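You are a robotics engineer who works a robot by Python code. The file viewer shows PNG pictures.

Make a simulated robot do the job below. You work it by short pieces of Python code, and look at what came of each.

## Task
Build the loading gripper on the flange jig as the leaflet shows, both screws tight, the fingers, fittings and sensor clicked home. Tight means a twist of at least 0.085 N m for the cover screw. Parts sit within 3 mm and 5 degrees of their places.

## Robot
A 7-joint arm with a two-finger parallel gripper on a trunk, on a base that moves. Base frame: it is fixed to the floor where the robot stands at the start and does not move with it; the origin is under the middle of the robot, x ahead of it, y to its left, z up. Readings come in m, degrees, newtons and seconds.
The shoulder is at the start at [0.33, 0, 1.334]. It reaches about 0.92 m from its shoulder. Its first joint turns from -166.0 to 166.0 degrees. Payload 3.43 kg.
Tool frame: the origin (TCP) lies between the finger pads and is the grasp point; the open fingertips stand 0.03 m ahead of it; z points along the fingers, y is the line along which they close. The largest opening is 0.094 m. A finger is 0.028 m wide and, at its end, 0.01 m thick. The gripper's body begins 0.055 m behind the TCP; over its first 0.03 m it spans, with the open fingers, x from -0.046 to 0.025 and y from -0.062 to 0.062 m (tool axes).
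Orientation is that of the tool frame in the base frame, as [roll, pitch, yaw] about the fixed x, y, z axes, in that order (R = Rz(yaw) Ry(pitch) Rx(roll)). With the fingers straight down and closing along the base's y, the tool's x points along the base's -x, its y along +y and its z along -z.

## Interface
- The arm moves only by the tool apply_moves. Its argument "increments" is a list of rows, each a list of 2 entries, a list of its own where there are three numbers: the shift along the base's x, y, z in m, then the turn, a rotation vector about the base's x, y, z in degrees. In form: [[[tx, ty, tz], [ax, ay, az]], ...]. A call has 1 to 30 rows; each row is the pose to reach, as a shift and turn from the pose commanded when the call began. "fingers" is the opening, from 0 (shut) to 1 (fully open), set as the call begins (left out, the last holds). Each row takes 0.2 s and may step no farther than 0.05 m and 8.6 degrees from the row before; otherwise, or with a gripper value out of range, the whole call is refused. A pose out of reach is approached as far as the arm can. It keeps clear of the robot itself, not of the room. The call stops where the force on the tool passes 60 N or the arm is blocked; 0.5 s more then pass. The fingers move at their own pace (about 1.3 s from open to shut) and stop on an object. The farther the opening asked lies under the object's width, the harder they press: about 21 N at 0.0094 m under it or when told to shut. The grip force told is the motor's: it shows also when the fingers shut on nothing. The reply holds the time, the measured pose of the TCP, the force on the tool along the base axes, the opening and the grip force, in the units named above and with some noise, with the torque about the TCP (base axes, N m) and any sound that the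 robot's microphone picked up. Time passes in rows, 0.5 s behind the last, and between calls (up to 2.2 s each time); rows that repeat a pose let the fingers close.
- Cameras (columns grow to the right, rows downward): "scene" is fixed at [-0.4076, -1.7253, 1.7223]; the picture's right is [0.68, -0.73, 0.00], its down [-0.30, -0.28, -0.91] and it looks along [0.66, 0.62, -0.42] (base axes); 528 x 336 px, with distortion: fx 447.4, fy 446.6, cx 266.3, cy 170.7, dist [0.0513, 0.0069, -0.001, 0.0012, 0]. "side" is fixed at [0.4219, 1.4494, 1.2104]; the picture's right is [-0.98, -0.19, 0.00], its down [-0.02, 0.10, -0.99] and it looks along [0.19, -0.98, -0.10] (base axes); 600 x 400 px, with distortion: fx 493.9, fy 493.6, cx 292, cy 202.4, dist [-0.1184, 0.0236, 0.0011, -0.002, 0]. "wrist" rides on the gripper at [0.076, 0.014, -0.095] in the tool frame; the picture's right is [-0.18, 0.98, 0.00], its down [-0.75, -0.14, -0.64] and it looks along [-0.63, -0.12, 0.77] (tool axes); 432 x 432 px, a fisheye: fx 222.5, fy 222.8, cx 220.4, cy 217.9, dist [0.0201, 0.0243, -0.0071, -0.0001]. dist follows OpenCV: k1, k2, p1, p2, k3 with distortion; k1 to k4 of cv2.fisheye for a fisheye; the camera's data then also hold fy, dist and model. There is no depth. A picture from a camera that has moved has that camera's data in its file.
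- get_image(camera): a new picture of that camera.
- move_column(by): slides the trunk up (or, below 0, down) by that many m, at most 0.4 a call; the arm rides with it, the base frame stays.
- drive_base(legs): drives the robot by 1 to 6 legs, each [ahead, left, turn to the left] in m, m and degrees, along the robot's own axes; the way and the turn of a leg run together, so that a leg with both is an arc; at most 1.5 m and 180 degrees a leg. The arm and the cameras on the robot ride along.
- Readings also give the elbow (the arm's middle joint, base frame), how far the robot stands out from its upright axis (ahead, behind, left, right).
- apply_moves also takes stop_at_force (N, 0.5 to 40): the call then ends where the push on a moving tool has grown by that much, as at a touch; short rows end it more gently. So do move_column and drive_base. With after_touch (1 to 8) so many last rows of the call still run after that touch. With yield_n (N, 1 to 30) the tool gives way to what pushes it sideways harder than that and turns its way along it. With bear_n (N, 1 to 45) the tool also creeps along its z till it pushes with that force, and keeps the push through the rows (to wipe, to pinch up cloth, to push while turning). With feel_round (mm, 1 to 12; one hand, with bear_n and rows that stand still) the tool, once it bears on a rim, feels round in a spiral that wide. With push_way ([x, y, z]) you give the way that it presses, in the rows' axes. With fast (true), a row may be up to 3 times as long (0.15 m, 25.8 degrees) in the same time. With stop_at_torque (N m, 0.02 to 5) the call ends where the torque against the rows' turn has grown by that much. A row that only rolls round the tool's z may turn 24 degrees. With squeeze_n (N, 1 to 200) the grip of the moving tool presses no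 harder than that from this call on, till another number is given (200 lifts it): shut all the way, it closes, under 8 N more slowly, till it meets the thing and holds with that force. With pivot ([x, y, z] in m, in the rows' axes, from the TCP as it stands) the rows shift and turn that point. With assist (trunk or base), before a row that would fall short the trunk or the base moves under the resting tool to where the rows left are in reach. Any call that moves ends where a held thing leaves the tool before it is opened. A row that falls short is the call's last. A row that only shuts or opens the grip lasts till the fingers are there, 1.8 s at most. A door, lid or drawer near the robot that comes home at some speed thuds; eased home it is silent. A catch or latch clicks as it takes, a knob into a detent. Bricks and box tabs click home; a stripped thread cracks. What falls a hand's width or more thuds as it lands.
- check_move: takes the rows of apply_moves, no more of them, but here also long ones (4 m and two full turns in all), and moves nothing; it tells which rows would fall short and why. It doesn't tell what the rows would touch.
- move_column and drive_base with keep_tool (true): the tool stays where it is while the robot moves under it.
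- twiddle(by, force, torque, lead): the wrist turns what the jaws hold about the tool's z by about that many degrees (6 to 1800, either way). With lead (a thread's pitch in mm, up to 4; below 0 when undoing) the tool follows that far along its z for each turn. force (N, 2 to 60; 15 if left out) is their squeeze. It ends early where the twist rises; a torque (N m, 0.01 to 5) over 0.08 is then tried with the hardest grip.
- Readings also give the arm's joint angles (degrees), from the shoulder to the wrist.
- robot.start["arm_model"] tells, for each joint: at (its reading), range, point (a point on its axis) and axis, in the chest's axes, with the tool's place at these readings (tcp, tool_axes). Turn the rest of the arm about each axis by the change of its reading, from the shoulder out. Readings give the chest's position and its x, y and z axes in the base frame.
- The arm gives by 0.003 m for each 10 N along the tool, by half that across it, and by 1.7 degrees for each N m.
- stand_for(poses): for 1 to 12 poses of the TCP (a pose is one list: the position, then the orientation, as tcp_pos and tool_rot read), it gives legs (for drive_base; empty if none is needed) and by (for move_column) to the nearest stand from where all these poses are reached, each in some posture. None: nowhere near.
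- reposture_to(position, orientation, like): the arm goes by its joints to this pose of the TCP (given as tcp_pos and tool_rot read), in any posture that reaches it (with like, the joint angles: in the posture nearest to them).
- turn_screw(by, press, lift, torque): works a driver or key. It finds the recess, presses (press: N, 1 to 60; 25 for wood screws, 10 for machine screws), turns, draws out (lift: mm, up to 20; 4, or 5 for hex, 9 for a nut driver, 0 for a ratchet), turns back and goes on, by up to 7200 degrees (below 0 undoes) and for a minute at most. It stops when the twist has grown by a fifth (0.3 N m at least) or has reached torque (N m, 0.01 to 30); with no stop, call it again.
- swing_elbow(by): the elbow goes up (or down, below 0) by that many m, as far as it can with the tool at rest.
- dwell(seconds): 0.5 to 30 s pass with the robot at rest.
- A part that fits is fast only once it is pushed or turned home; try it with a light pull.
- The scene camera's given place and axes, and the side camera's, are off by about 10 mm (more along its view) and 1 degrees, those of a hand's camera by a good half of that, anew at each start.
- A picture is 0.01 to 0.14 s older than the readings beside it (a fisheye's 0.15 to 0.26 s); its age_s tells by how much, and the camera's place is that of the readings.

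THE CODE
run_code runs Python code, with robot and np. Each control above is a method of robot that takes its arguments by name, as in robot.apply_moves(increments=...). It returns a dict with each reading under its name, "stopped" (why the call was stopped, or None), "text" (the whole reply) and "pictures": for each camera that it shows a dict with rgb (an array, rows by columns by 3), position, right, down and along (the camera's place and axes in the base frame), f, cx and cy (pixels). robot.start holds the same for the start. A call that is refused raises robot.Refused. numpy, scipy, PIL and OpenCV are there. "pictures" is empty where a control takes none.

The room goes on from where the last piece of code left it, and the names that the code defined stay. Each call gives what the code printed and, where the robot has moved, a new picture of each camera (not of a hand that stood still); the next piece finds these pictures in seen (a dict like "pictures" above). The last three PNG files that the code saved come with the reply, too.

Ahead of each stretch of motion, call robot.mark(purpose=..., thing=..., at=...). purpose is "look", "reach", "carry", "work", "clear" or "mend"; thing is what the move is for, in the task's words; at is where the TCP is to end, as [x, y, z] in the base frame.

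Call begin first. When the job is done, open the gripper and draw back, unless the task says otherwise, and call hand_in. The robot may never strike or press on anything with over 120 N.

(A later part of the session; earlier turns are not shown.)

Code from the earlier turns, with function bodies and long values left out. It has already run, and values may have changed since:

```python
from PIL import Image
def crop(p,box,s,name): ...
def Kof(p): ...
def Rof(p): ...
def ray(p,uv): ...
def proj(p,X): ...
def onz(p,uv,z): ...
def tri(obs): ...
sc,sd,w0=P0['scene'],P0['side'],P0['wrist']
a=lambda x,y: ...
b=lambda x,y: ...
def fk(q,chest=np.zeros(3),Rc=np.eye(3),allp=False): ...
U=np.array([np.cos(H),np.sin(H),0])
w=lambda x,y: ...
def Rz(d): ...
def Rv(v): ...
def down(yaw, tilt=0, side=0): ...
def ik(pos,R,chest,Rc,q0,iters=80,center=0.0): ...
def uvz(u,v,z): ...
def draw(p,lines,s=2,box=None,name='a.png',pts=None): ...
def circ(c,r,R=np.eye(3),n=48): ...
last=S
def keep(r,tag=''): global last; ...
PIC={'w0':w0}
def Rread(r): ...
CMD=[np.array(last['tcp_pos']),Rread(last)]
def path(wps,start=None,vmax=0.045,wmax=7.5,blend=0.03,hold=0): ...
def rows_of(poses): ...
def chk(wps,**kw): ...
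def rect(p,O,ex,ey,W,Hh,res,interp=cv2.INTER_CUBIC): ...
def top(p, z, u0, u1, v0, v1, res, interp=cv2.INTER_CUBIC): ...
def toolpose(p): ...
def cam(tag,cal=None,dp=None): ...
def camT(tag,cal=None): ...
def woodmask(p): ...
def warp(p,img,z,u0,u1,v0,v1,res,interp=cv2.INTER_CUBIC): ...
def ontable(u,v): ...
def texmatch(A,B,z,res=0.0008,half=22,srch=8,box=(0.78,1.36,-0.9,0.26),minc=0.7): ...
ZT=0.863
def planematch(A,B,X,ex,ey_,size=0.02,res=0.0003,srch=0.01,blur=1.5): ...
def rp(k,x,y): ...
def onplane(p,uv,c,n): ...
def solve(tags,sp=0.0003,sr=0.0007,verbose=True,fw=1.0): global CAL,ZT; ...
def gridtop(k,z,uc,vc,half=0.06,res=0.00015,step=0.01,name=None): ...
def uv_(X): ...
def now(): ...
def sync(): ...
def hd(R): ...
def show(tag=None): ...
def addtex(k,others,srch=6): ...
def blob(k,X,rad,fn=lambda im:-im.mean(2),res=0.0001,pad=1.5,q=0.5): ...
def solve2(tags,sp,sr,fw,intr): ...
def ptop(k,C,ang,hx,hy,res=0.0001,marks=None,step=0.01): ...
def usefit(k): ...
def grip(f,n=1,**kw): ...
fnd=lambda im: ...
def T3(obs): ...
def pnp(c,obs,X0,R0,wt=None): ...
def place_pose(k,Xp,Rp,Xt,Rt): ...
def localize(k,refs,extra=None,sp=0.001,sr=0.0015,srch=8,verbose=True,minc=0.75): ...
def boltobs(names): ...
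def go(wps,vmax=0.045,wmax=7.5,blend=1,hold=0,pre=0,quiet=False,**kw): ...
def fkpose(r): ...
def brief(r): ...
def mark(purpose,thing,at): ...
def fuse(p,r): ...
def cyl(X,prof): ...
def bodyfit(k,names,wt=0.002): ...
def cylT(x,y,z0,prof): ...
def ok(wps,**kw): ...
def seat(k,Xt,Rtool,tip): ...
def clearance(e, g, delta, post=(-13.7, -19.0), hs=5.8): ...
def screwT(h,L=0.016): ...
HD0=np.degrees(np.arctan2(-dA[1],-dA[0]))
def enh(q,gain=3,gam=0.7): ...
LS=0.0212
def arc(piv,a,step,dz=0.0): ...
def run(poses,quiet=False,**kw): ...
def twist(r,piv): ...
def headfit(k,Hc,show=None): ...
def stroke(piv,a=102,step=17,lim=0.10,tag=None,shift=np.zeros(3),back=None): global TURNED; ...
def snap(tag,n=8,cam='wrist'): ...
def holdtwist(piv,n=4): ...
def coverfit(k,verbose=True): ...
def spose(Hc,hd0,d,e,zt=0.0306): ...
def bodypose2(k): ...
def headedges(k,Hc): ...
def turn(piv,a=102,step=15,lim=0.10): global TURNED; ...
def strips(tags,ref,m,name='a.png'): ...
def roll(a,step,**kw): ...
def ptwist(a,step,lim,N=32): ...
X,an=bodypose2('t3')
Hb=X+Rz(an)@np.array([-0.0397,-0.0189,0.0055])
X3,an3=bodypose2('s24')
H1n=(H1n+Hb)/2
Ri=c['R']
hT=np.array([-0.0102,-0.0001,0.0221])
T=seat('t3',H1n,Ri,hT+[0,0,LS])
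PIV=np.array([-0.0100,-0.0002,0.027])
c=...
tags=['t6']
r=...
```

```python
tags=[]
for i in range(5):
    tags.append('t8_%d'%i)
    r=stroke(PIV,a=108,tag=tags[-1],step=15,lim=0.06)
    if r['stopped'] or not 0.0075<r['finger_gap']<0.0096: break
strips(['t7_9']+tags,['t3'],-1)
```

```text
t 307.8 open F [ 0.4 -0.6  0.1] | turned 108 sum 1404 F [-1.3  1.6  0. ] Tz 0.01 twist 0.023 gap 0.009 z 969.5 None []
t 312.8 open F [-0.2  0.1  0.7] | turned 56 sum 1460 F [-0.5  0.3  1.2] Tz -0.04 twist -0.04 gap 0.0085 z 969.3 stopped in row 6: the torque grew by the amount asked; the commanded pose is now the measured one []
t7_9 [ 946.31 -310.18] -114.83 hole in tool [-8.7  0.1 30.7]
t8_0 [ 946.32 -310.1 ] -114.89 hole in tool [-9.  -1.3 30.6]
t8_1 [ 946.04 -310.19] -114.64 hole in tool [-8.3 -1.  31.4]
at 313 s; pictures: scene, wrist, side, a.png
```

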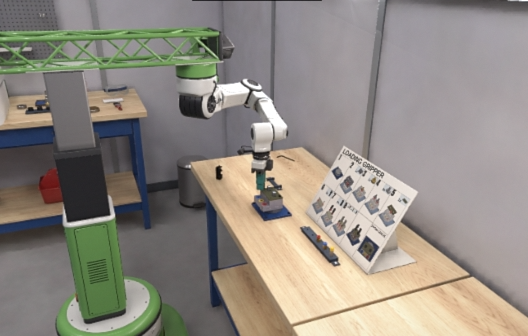

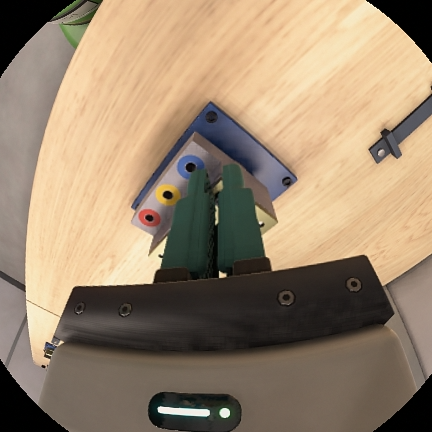

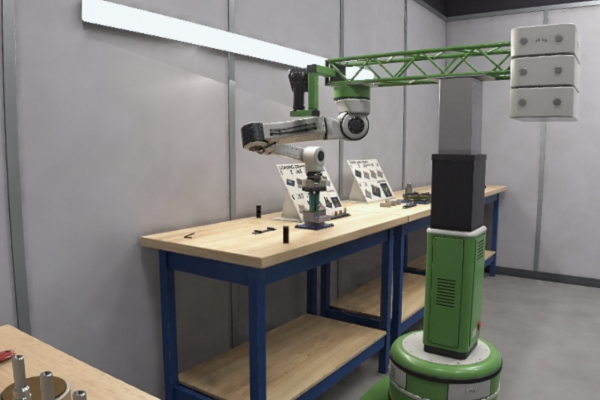

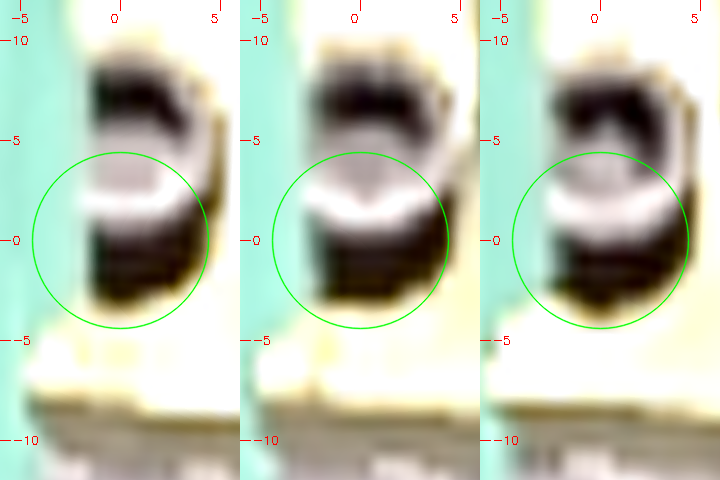

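```python
p=snap('t9');c=localize('t9',['t3','t5','s20'],sp=0.001,sr=0.01);hp=c['R'].T@(H1n-c['t']);print('hole in tool',hp*1000)
usefit('t9');CMD[1]=down(hd(CMD[1]))
r=run(arc(np.array([hp[0],0,0.027]),-(hd(CMD[1])-HD0+52),8.4),stop_at_torque=0.2);print(twist(r,PIV))
p=snap('t10');c=localize('t10',['t5','jb3'],sp=0.001,sr=0.01);print('hole in tool',c['R'].T@(H1n-c['t'])*1000)
usefit('t10');CMD[1]=down(hd(fkpose(last)[1]))
ps=[spose(H1n,HD0,d,e,zt) for d,e,zt in ((-43,-9e-3,0.032),(-28,-8e-3,0.035),(-12,-5.5e-3,0.038),(3,-3.6e-3,0.039),(15,-3.2e-3,0.039),(21,-3.2e-3,0.039))]
r=run([(CMD[0].copy(),CMD[1].copy())]+ps,fingers=0.15,fast=True,quiet=True)
p=snap('t11');c=localize('t11',['t3','t9','s21'],sp=0.001,sr=0.01);print('hole in tool',c['R'].T@(H1n-c['t'])*1000)
draw(enh(c,1.2),[circ(H1n+[0,0,0.0052],0.0044)],12,(180,150,255,220),'a.png');
```

```text
t9 n [103, 83, 134] 0 rms 0.82 dp [-0.01  0.03 -0.05] [-0.07 -0.51  0.37] sd mm [0.02 0.03 0.02] 
   tool [ 920.83 -264.62  969.41] hd -63.34 lean u,v [0.04 0.21]
hole in tool [-9.4564  0.0615 30.4976]
t 315.0 uvz [ 926.9 -260.6  969.5] fk [ 927.2 -260.2  969.3] rot [179.8, -0.2, 72.7] F [1.4 0.3 0.3] T [ 0.05 -0.04  0.07] gap 0.009 grip 21.1 elbow [1.   0.04 1.29]
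    joint angles: [-42.3, 92.8, 116.2, 138.3, -71.4, -70.9, -15.4]
    joints allow a turn about the tool's z of: [200.0, -180.0]
0.055889435952004116
t10 n [124, 126] 0 rms 0.47 dp [0.11 0.13 1.36] [-0.59 -1.17  0.07] sd mm [0.03 0.03 0.02] 
   tool [ 926.81 -261.84  969.27] hd -105.96 lean u,v [0.07 0.13]
hole in tool [-8.7342  0.1117 30.3491]
t11 n [124, 139, 87] 0 rms 0.54 dp [-0.11  0.07 -0.06] [-0.41 -0.52  0.4 ] sd mm [0.02 0.03 0.02] 
   tool [ 925.61 -268.7   978.2 ] hd -35.07 lean u,v [-0.07 -0.02]
hole in tool [-2.9645 -1.1602 39.2974]
at 317 s; pictures: scene, wrist, side, a.png
```

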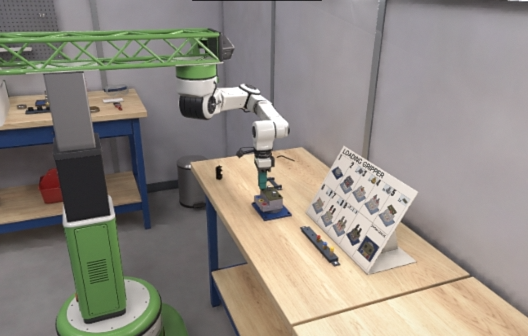

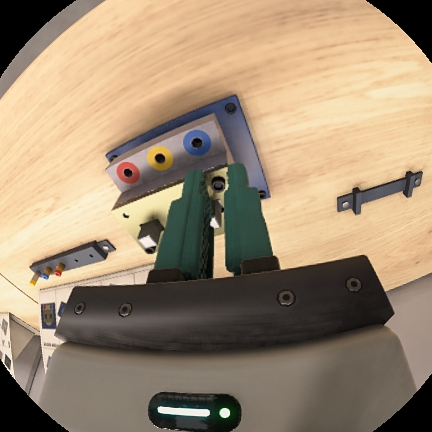

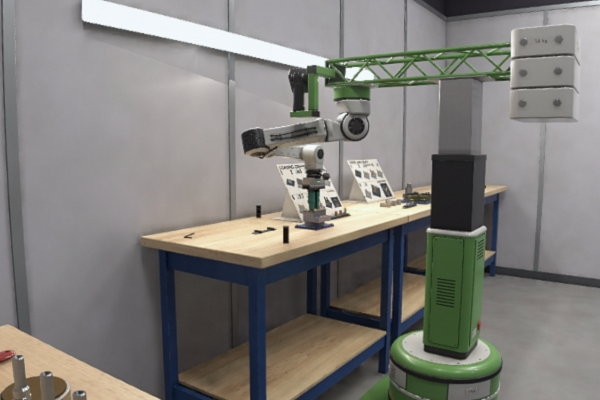

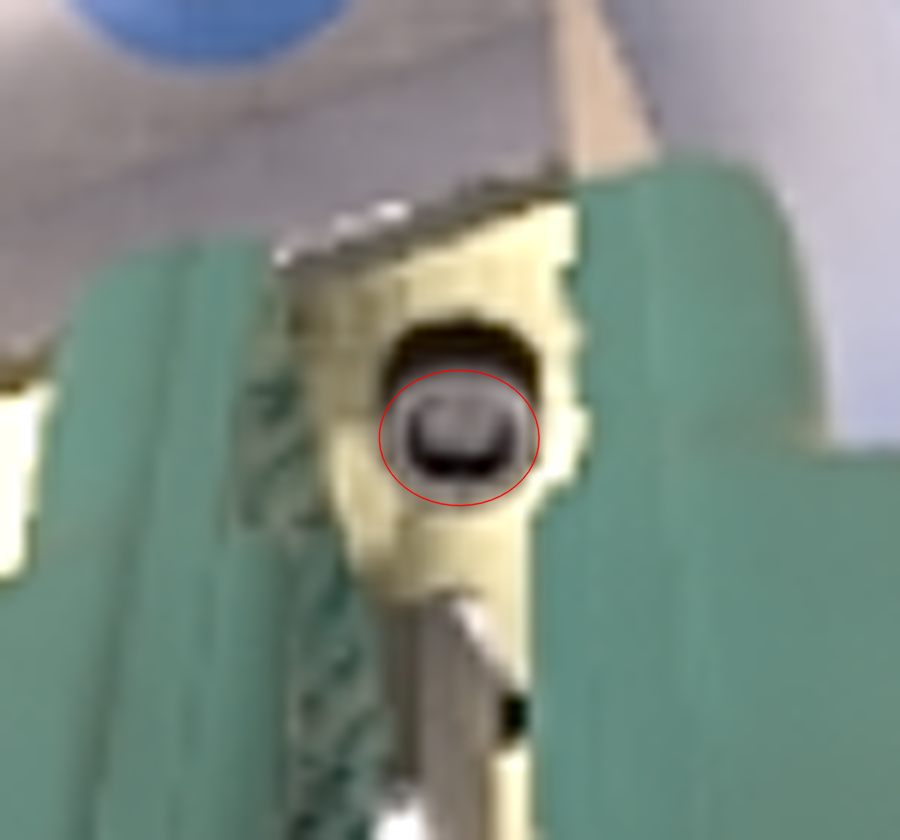

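```python
usefit('t11');Rp=down(HD0+21)
T=H1n-Rp@np.array([-0.0033,0.0001,0.0353])
r=run([(CMD[0].copy(),CMD[1].copy()),((CMD[0]+T)/2,Rp),(T,Rp)],fingers=0.0,quiet=True)
r=run([(CMD[0].copy(),CMD[1].copy())]*7,bear_n=42)
p=snap('t12');c=localize('t12',['t11'],sp=0.002,sr=0.01);hp=c['R'].T@(H1n-c['t']);print('hole in tool',hp*1000)
PV=np.array([hp[0],hp[1],0.03])
r=ptwist(-24,5,0.11,42)
```

```text
t 320.2 uvz [ 925.2 -269.5  973.3] fk [ 924.8 -269.7  974.1] rot [180.0, 0.4, 145.4] F [ 1.2  1.1 39.8] T [ 0.02 -0.18  0.  ] gap 0.0 grip 16.5 elbow [0.98 0.05 1.22]
    mean force: [1.91, 0.58, 33.82]
    joint angles: [-46.4, 81.7, 108.7, 138.9, -70.0, -84.3, -84.5]
    joints allow a turn about the tool's z of: [270.0, -110.0]
t12 n [216] 0 rms 0.66 dp [-0.04  0.09  0.02] [-0.57  0.25  0.38] sd mm [0.01 0.03 0.02] 
   tool [ 924.2  -269.45  974.09] hd -34.56 lean u,v [ 0.37 -0.1 ]
hole in tool [-3.921  -0.196  35.2214]
t 322.6 turned -23.8 heading -58.4 Tz 0.04 twist 0.027 F [ 2.1  2.3 42.1] z 0.9739 []
at 323 s; pictures: scene, wrist, side
```

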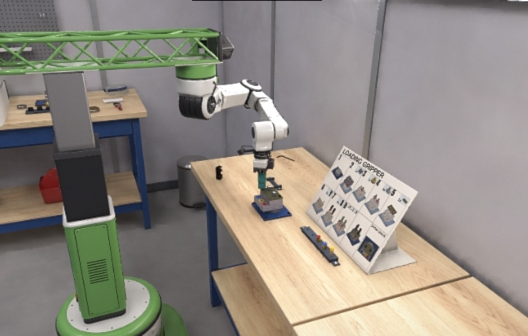

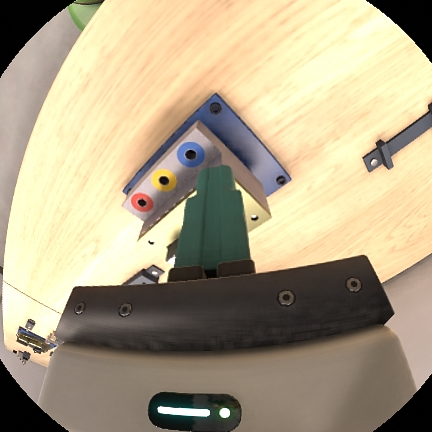

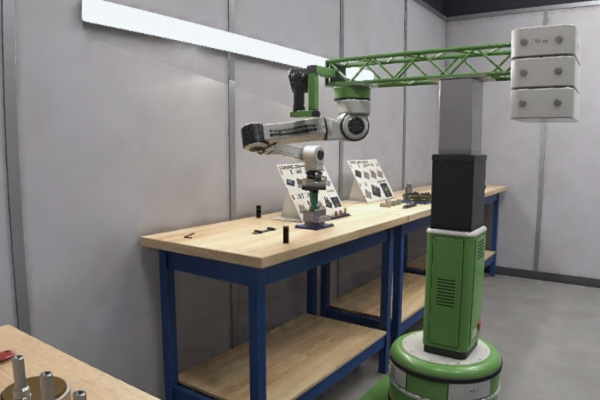

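```python
r=ptwist(-25,5,0.10,44)
p=snap('t13');c=localize('t13',['t11','t9'],sp=0.002,sr=0.01);hp=c['R'].T@(H1n-c['t']);print('hole in tool',hp*1000)
```

```text
t 323.4 turned -0.5 heading -59.0 Tz 0.02 twist 0.016 F [0.4 0.8 0.4] z 0.974 ['stopped in row 2: the torque grew by the amount asked; the commanded pose is now the measured one']
t13 n [150, 242] 0 rms 0.45 dp [-0.1  -0.03  0.01] [ 0.19 -0.4   0.45] sd mm [0.01 0.02 0.01] 
   tool [ 925.41 -268.09  974.89] hd -58.9 lean u,v [ 0.48 -0.37]
hole in tool [-3.2749 -0.2718 36.0275]
at 323 s; pictures: scene, wrist, side
```

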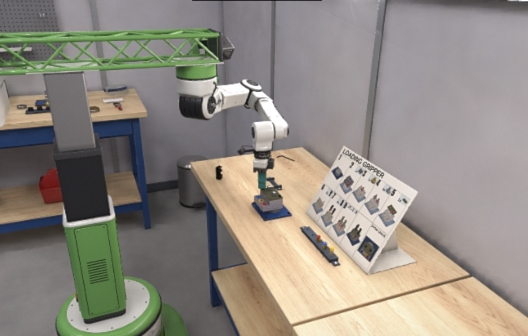

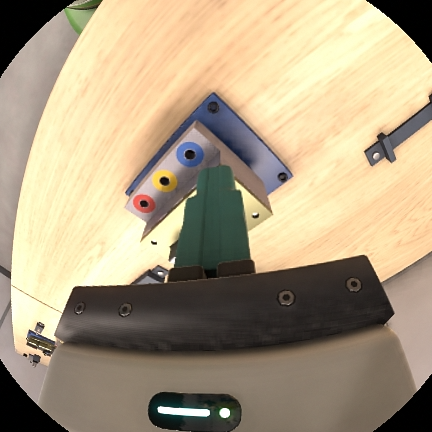

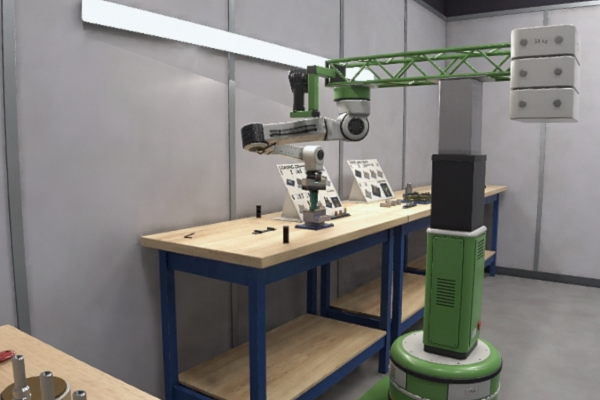

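```python
PV=np.array([hp[0],hp[1],0.03])
r=run([(CMD[0].copy(),CMD[1].copy())]*7,bear_n=44,quiet=True);print(r['force'])
r=ptwist(-25,7,0.22,44)
P_=CMD[0].copy()
mark('clear','second cover screw',P_+[0,0,0.022])
r=run([(P_+[0,0,z],CMD[1].copy()) for z in (0.008,0.022,0.037)])
p=snap('t14');c=localize('t14',['t13','t10'],sp=0.002,sr=0.01)
# measure both fingers from the stored pictures
F1=uvz(0.845,0.042,0)
ims=[np.hstack([ptop(enh(cam(k),2),F1+[0,0,z],-114.5,0.03,0.03,0.00015) for k in ('p1','ja2','ja3','w0')]) for z in (ZT,ZT+0.055)]
Image.fromarray(np.vstack(ims)).save('a.png')
crop(enh(PIC['ja3'],2.5),(355,190,432,285),10,'b.png')
```

```text
[2.8, 1.6, 42.9]
t 326.7 turned -24.5 heading -83.5 Tz 0.04 twist 0.032 F [ 0.4  4.1 45.3] z 0.9735 []
t 328.4 uvz [ 927.9 -267.3  994.8] fk [ 926.8 -268.3  995.3] rot [-180.0, 0.5, 95.9] F [ 0.6 -0.1  0.4] T [ 0.    0.01 -0.02] gap 0.0 grip 16.9 elbow [0.99 0.05 1.28]
    joint angles: [-44.5, 91.5, 107.4, 140.3, -77.0, -77.5, -37.0]
    joints allow a turn about the tool's z of: [10.0, -150.0]
t14 n [171, 139] 0 rms 0.64 dp [0.04 0.14 0.09] [-0.38 -0.36  1.06] sd mm [0.02 0.03 0.02] 
   tool [ 926.83 -268.64  996.2 ] hd -84.06 lean u,v [ 0.14 -0.42]
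at 328 s; pictures: scene, wrist, side, a.png, b.png
```

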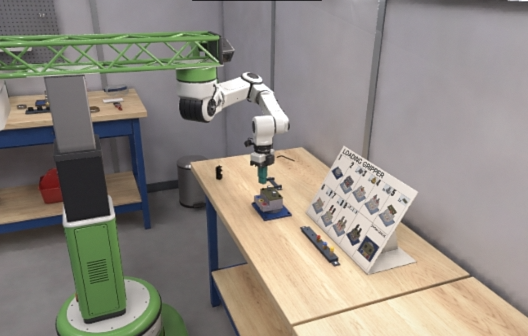

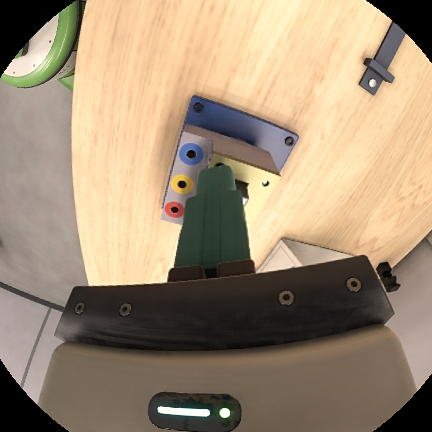

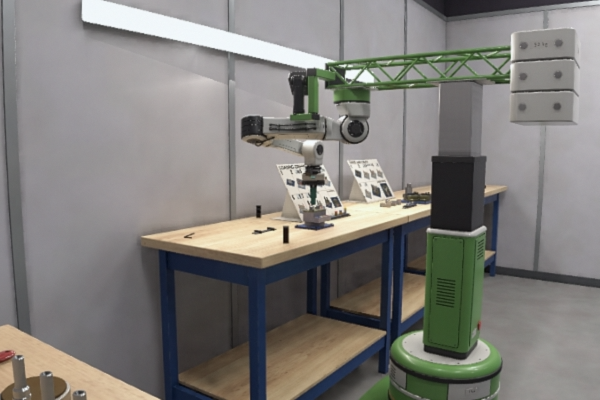

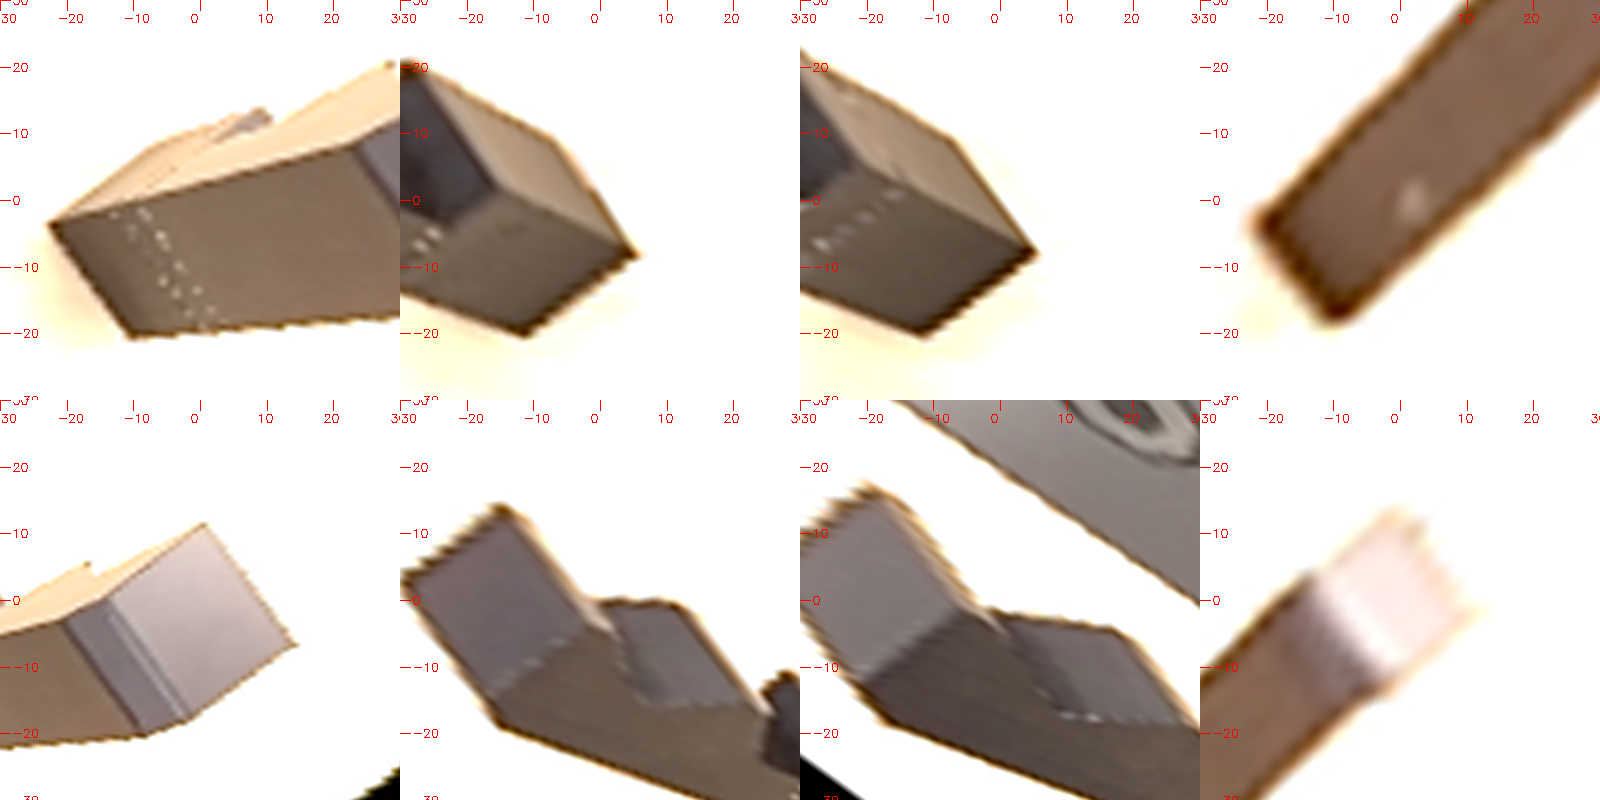

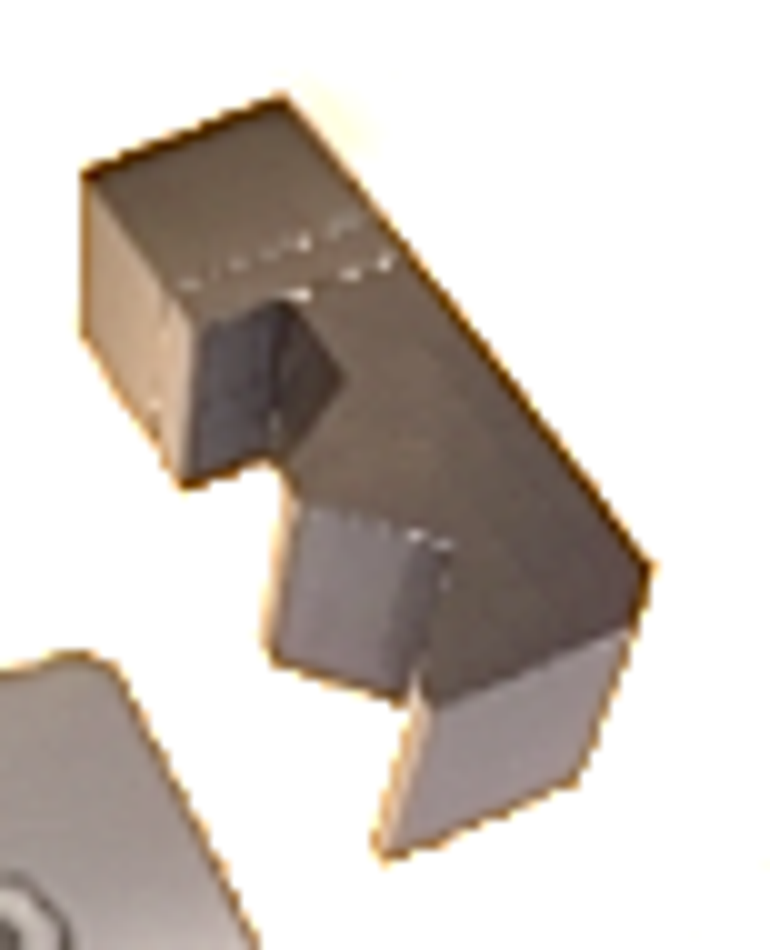

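```python
F1=uvz(0.839,0.0504,ZT);A1=-78.2
def vp(k,z,x,y): return proj(cam(k),uvz(0.845+y/1000,0.042-x/1000,z))
for nm,o in {'top front L':[('p1',0.5,11.3),('ja2',-14.5,14.2),('ja3',-18,17.5)],'top front R':[('p1',14.3,-6.8),('ja2',-1,-3),('ja3',-4,-1)]}.items():
    X,e=tri([(cam(k),vp(k,ZT+0.055,x,y)) for k,x,y in o]);print(nm,Rz(A1).T@(X-F1)*1000,e)
ims=[]
for k,b_ in (('c1',(380,270,425,320)),('c2',(387,290,432,340)),('t14',(368,250,413,300)),('b1',(205,250,250,300))):
    ims.append(draw(enh(PIC[k],2.5),[],8,b_,None))
Image.fromarray(np.hstack(ims)).save('a.png')
Image.fromarray(np.hstack([ptop(enh(cam(k),2),uvz(1.255,-0.325,ZT),-114.5,0.04,0.04,0.0002) for k in ('c1','c2','t14','b1')])).save('b.png')
```

```text
top front L [11.564  10.7093 61.2682] [array([-0.1,  0.2]), array([-0.4,  0.1]), array([ 0.5, -0.3])]
top front R [ 12.0787 -10.7072  61.4232] [array([-0.1,  0.7]), array([-0.1, -0.5]), array([ 0.4, -0. ])]
at 328 s; pictures: a.png, b.png
```

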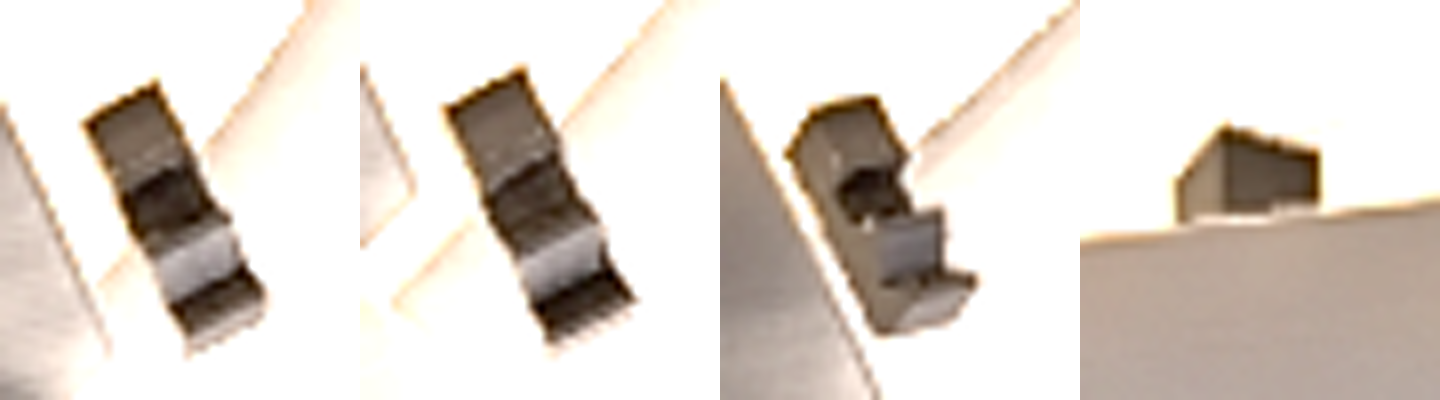

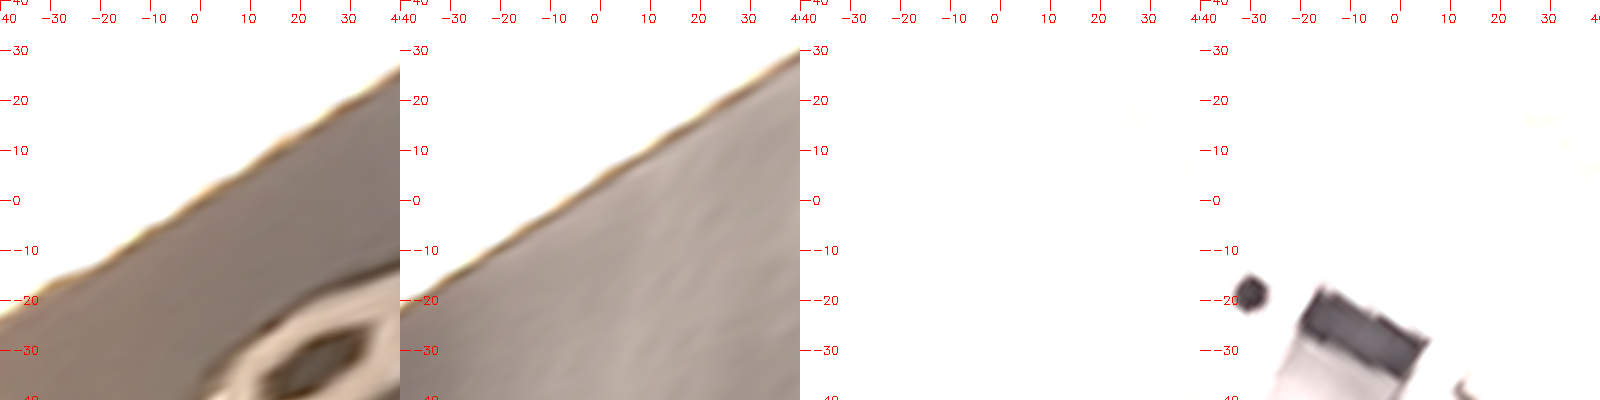

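```python
def px(b_,x,y,off=0): return (b_[0]+(x-off+.5)/8-.5,b_[1]+(y+.5)/8-.5)
for k,b_,off,pts in (('c1',(380,270),0,[(82,125),(157,80)]),('c2',(387,290),360,[(442,110),(523,66)]),('t14',(368,250),720,[(786,153),(812,107),(877,96)]),('b1',(205,250),1080,[(1178,180),(1224,126),(1320,153)])):
    print(k,[np.round(uv_(onz(cam(k),px(b_,x,y,off),ZT))[:2]*1000,1) for x,y in pts])
```

```text
c1 [array([1316.4, -390.6]), array([1333.5, -377.8])]
c2 [array([1315.2, -388.9]), array([1333.6, -377.9])]
t14 [array([1324.6, -403.8]), array([1315.2, -386.2]), array([1335.6, -377.2])]
b1 [array([1323.7, -404. ]), array([1314.9, -386.8]), array([1332.7, -377. ])]
at 328 s; pictures: none, as the robot has not moved
```

```python
crop(PIC['w0'],(170,170,330,290),7,'a.png')
for uv in [(190,187),(240,196),(295,209)]: print('skirting foot',uv_(onz(cam('w0'),uv,0)))
print('bench back edge',[np.round(uv_(onz(cam(k),uv,ZT)),3) for k,uv in (('w1',(200,234)),('w1',(400,202)),('b1',(400,236)),('jb1',(300,55)))])
print('leaflet flap',uv_(onz(cam('b1'),(198,240),ZT)),uv_(onz(cam('b1'),(81,138),ZT)),uv_(onz(cam('w1'),(126,192),ZT)))
crop(seen['scene'],(230,100,400,260),6,'b.png')
```

```text
skirting foot [1.3867 0.3009 0.    ]
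skirting foot [1.3796 0.6382 0.    ]
skirting foot [1.3889 1.0603 0.    ]
bench back edge [array([ 1.379, -0.259,  0.861]), array([1.373, 0.248, 0.861]), array([ 1.445, -0.117,  0.861]), array([1.379, 0.08 , 0.861])]
leaflet flap [ 1.2516 -0.3814  0.8607] [ 1.0629 -0.3891  0.8607] [ 1.2354 -0.3829  0.8607]
at 328 s; pictures: a.png, b.png
```

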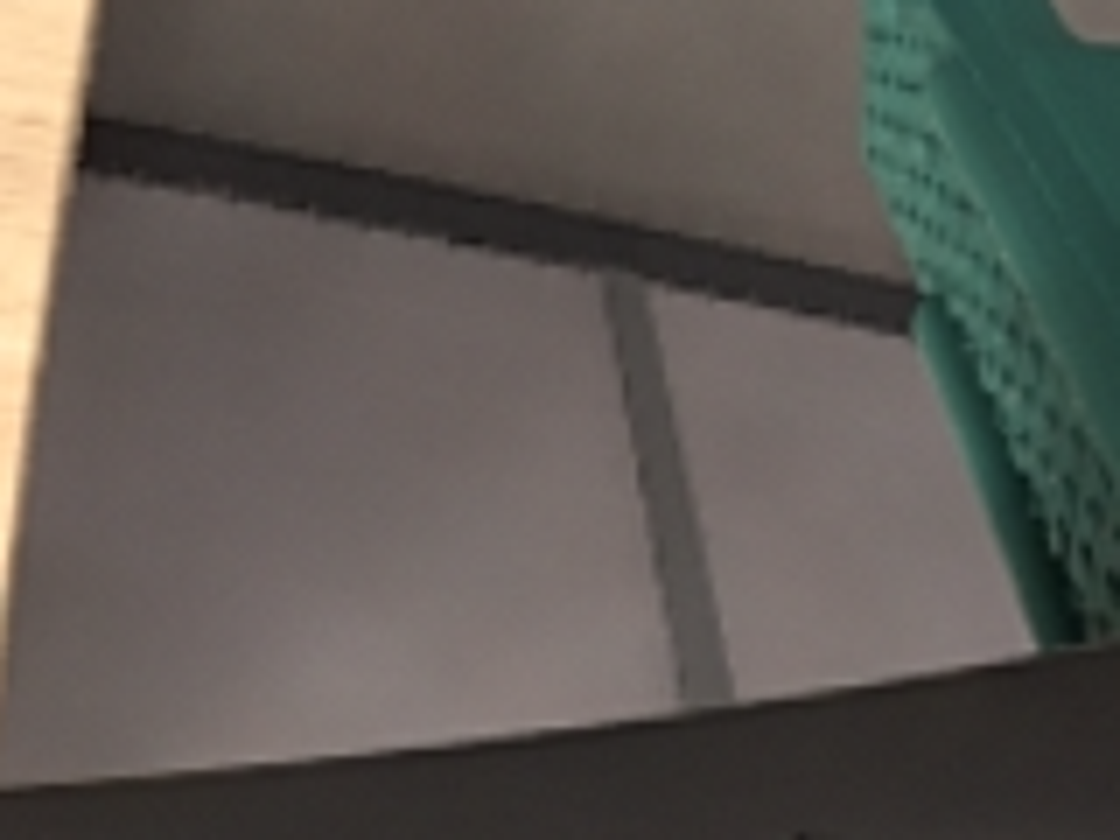

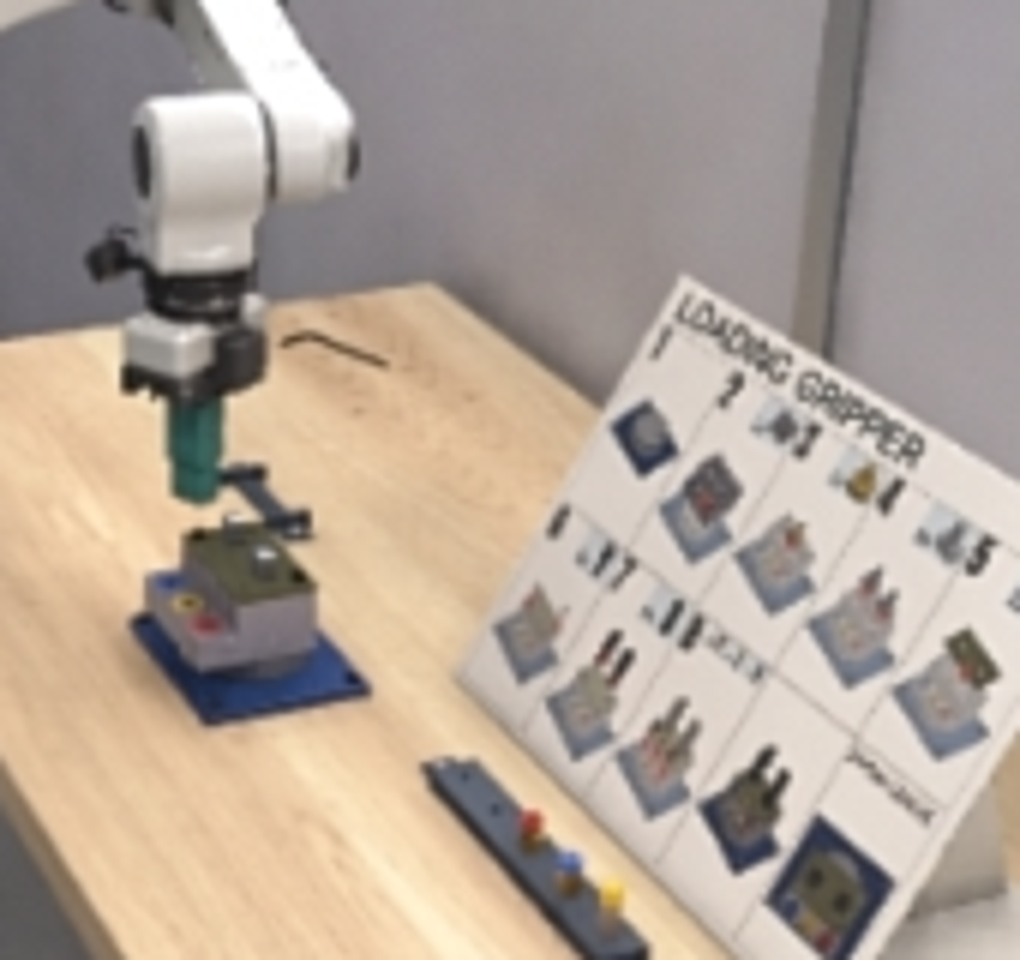

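```python
ct=camT('w1')
for uv in [(73,287),(367,256),(55,335),(394,320)]: print('rail',uv,onplane(ct,uv,np.array([0.025,0,0]),np.array([1.,0,0]))*1000)
p_,R_,pts,axs=fk(last['joint angles'],np.array(last['chest position']),np.array(last['chest axes']).T,True)
print('wrist',uv_(pts[5]),'j6 axis',uv_(axs[5]))
scc=dict(seen['scene']);off=proj(scc,p_+R_@np.array([0,0,0.03]))-np.array([230+196/6,100+495/6]);print('scene offset px',off)
print('wrist px',(proj(scc,[pts[5]+s*axs[5] for s in (-0.1,-0.05,0,0.05,0.1)])-off-[230,100])*6)
ims=[draw(PIC[k],[],3,b_,None) for k,b_ in (('w1',(100,200,300,300)),('b1',(232,180,432,280)))]
ims2=[draw(PIC[k],[],3,b_,None) for k,b_ in (('l1',(232,100,432,200)),('l1',(232,200,432,300)))]
Image.fromarray(np.vstack([np.hstack(ims),np.hstack(ims2)])).save('a.png')
for uu in (1.385,1.40,1.415):
    print(uu,[np.round(uv_(onplane(cam('w1'),uv,uu*U,U)),3) for uv in ((189,270),(202,270))],[np.round(uv_(onplane(sc,uv,uu*U,U)),3) for uv in ((367.5,130),(372,130))],[np.round(uv_(onplane(cam('w0'),uv,uu*U,U)),3) for uv in ((266,265),(274,265))])
```

```text
rail (73, 287) [ 25.     -45.9452 -57.4115]
rail (367, 256) [ 25.      46.7694 -57.8706]
rail (55, 335) [ 25.     -45.2422 -75.5089]
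rail (394, 320) [ 25.      45.7847 -77.2745]
wrist [ 0.9256 -0.267   1.2003] j6 axis [-0.9932  0.1167 -0.0068]
scene offset px [-1.8395 -4.5146]
wrist px [[345.586  136.3448]
 [268.8612 143.6804]
 [191.0432 151.0902]
 [112.0876 158.5772]
 [ 31.9477 166.1444]]
1.385 [array([ 1.385, -0.278,  0.956]), array([ 1.385, -0.251,  0.959])] [array([ 1.385, -0.295,  1.11 ]), array([ 1.385, -0.325,  1.12 ])] [array([1.385, 0.737, 0.555]), array([1.385, 0.782, 0.549])]
1.4 [array([ 1.4  , -0.284,  0.944]), array([ 1.4  , -0.255,  0.948])] [array([ 1.4  , -0.274,  1.102]), array([ 1.4  , -0.304,  1.111])] [array([1.4  , 0.745, 0.543]), array([1.4  , 0.791, 0.536])]
1.415 [array([ 1.415, -0.289,  0.933]), array([ 1.415, -0.259,  0.936])] [array([ 1.415, -0.253,  1.093]), array([ 1.415, -0.284,  1.103])] [array([1.415, 0.753, 0.53 ]), array([1.415, 0.8  , 0.523])]
at 328 s; pictures: a.png
```

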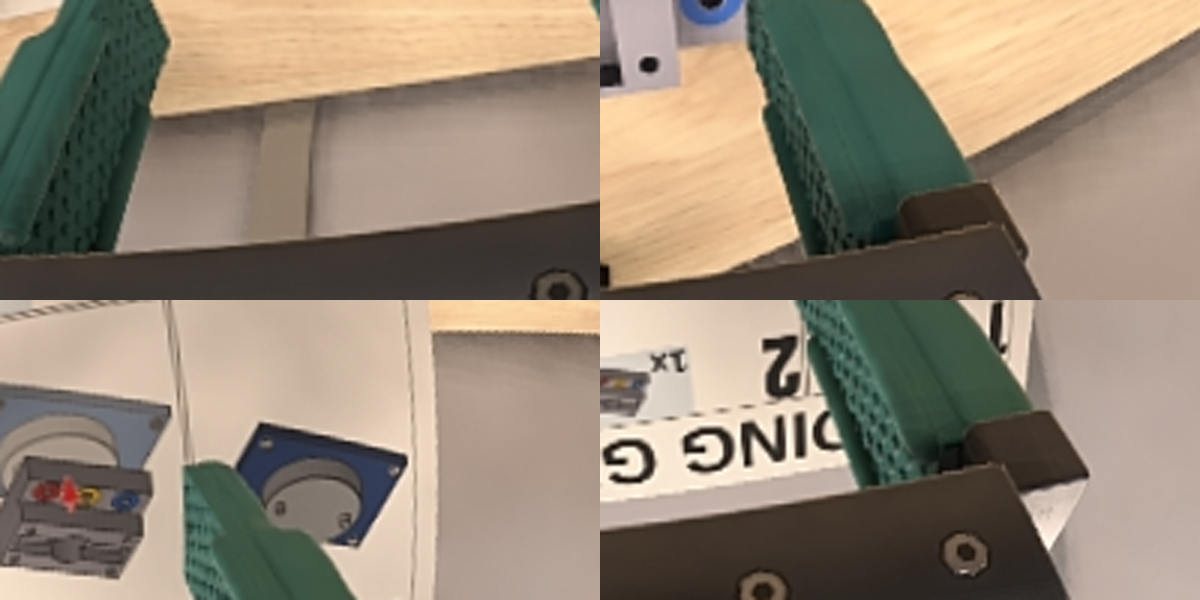

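```python
import inspect
sc=snap('sc20',6,'scene');sdd=snap('side20',6,'side')
crop(sc,(0,0,528,336),2,'a.png');crop(sdd,(0,0,600,400),2,'b.png');crop(PIC['t14'],(0,0,432,432),2,'c.png')
```

```text
at 328 s; pictures: a.png, b.png, c.png
```

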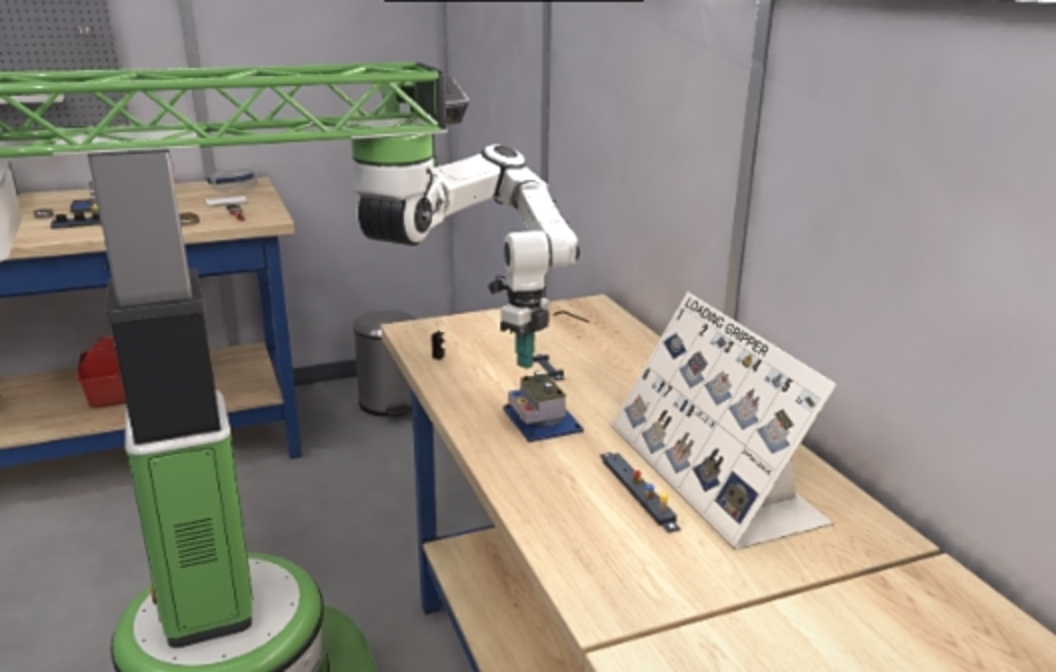

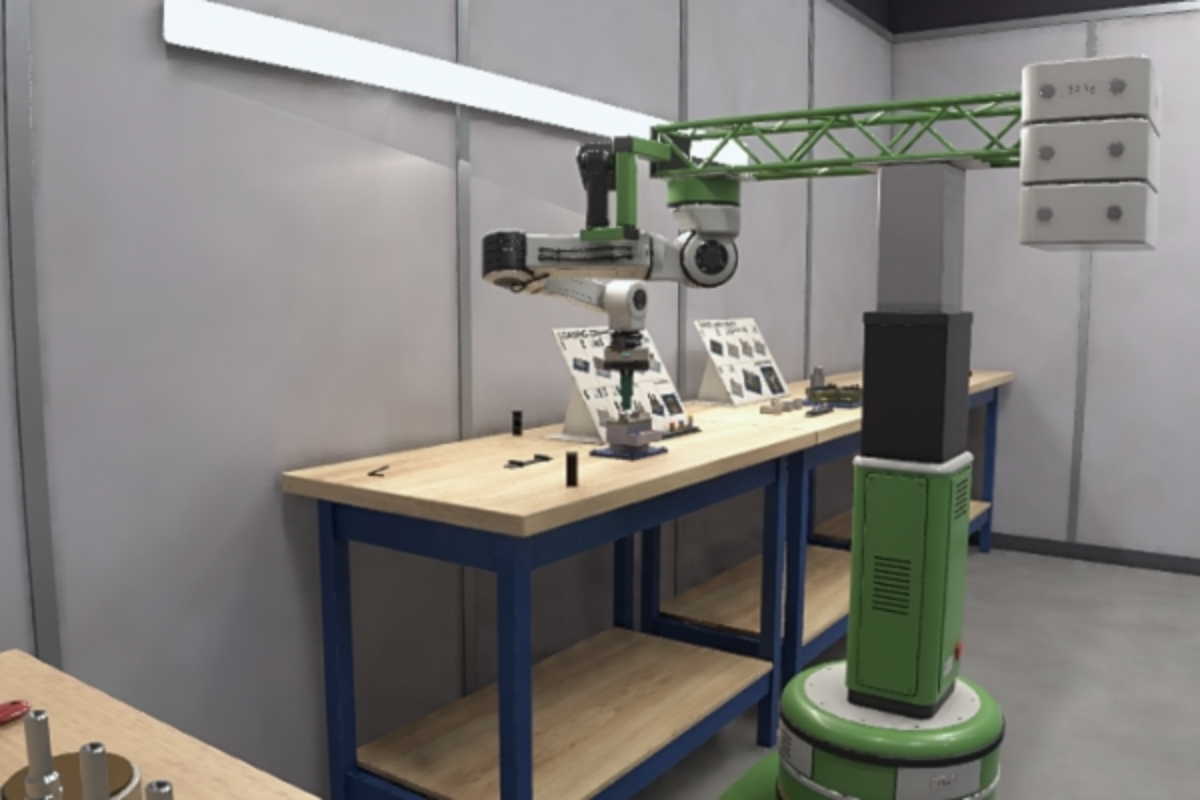

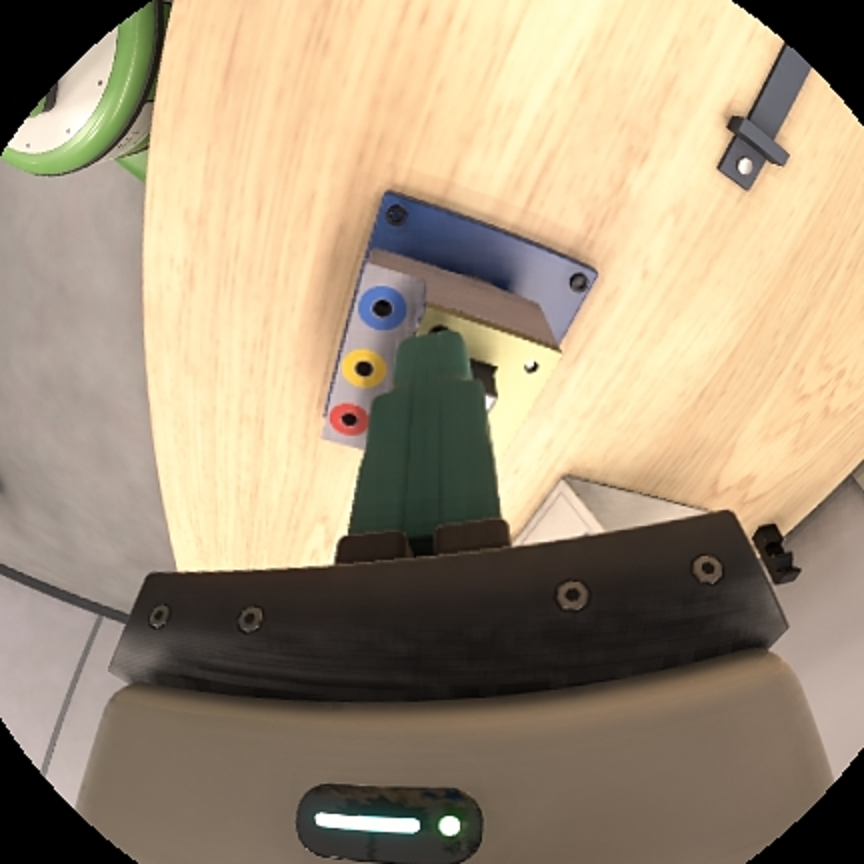

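```python
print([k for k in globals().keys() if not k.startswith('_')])
ims=[PIC[k]['rgb'] for k in ['l1','w1','j1','b1']]
Image.fromarray(np.vstack([np.hstack(ims[:2]),np.hstack(ims[2:])])).resize((1296,1296),Image.BICUBIC).save('a.png')
```

```text
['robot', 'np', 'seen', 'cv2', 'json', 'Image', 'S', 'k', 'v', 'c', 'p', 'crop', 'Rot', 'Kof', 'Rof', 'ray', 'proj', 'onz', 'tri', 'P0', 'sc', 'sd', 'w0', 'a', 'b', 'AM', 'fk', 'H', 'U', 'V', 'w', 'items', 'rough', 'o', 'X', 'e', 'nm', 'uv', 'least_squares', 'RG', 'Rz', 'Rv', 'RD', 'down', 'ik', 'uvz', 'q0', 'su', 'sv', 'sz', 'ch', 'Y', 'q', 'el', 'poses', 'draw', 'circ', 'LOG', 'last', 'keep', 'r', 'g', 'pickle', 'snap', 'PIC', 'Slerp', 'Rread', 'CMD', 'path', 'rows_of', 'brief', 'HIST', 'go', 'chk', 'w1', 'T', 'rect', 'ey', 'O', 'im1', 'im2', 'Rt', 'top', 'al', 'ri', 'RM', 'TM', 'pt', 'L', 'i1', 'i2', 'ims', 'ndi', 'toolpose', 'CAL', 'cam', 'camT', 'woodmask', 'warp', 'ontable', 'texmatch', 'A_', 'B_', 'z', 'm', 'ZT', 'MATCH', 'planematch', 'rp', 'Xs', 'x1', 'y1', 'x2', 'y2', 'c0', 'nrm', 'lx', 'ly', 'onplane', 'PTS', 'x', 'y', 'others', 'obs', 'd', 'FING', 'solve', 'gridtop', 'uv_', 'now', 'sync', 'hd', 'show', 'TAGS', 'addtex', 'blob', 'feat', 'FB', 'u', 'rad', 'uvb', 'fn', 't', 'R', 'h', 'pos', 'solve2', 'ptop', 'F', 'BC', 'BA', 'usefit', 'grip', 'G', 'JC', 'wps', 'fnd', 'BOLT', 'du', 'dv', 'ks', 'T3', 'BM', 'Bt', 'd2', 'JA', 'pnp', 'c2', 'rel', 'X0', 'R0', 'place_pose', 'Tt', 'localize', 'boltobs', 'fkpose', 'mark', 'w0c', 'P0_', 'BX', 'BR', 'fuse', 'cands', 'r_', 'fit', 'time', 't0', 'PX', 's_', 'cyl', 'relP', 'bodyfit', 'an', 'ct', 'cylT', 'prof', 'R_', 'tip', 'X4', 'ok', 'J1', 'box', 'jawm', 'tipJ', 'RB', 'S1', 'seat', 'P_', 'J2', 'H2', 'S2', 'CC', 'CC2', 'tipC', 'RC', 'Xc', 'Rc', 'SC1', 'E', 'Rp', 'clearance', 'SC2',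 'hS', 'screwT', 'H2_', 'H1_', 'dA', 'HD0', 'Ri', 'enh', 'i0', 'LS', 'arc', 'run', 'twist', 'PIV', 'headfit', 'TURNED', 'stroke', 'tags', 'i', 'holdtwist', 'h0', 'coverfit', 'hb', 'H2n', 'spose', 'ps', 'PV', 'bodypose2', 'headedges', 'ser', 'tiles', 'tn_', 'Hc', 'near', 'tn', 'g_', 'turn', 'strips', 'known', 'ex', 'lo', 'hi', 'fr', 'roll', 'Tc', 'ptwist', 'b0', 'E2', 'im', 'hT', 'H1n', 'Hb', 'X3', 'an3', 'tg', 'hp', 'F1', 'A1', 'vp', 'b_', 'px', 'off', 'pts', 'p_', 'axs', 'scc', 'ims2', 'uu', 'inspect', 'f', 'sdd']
at 328 s; pictures: a.png
```

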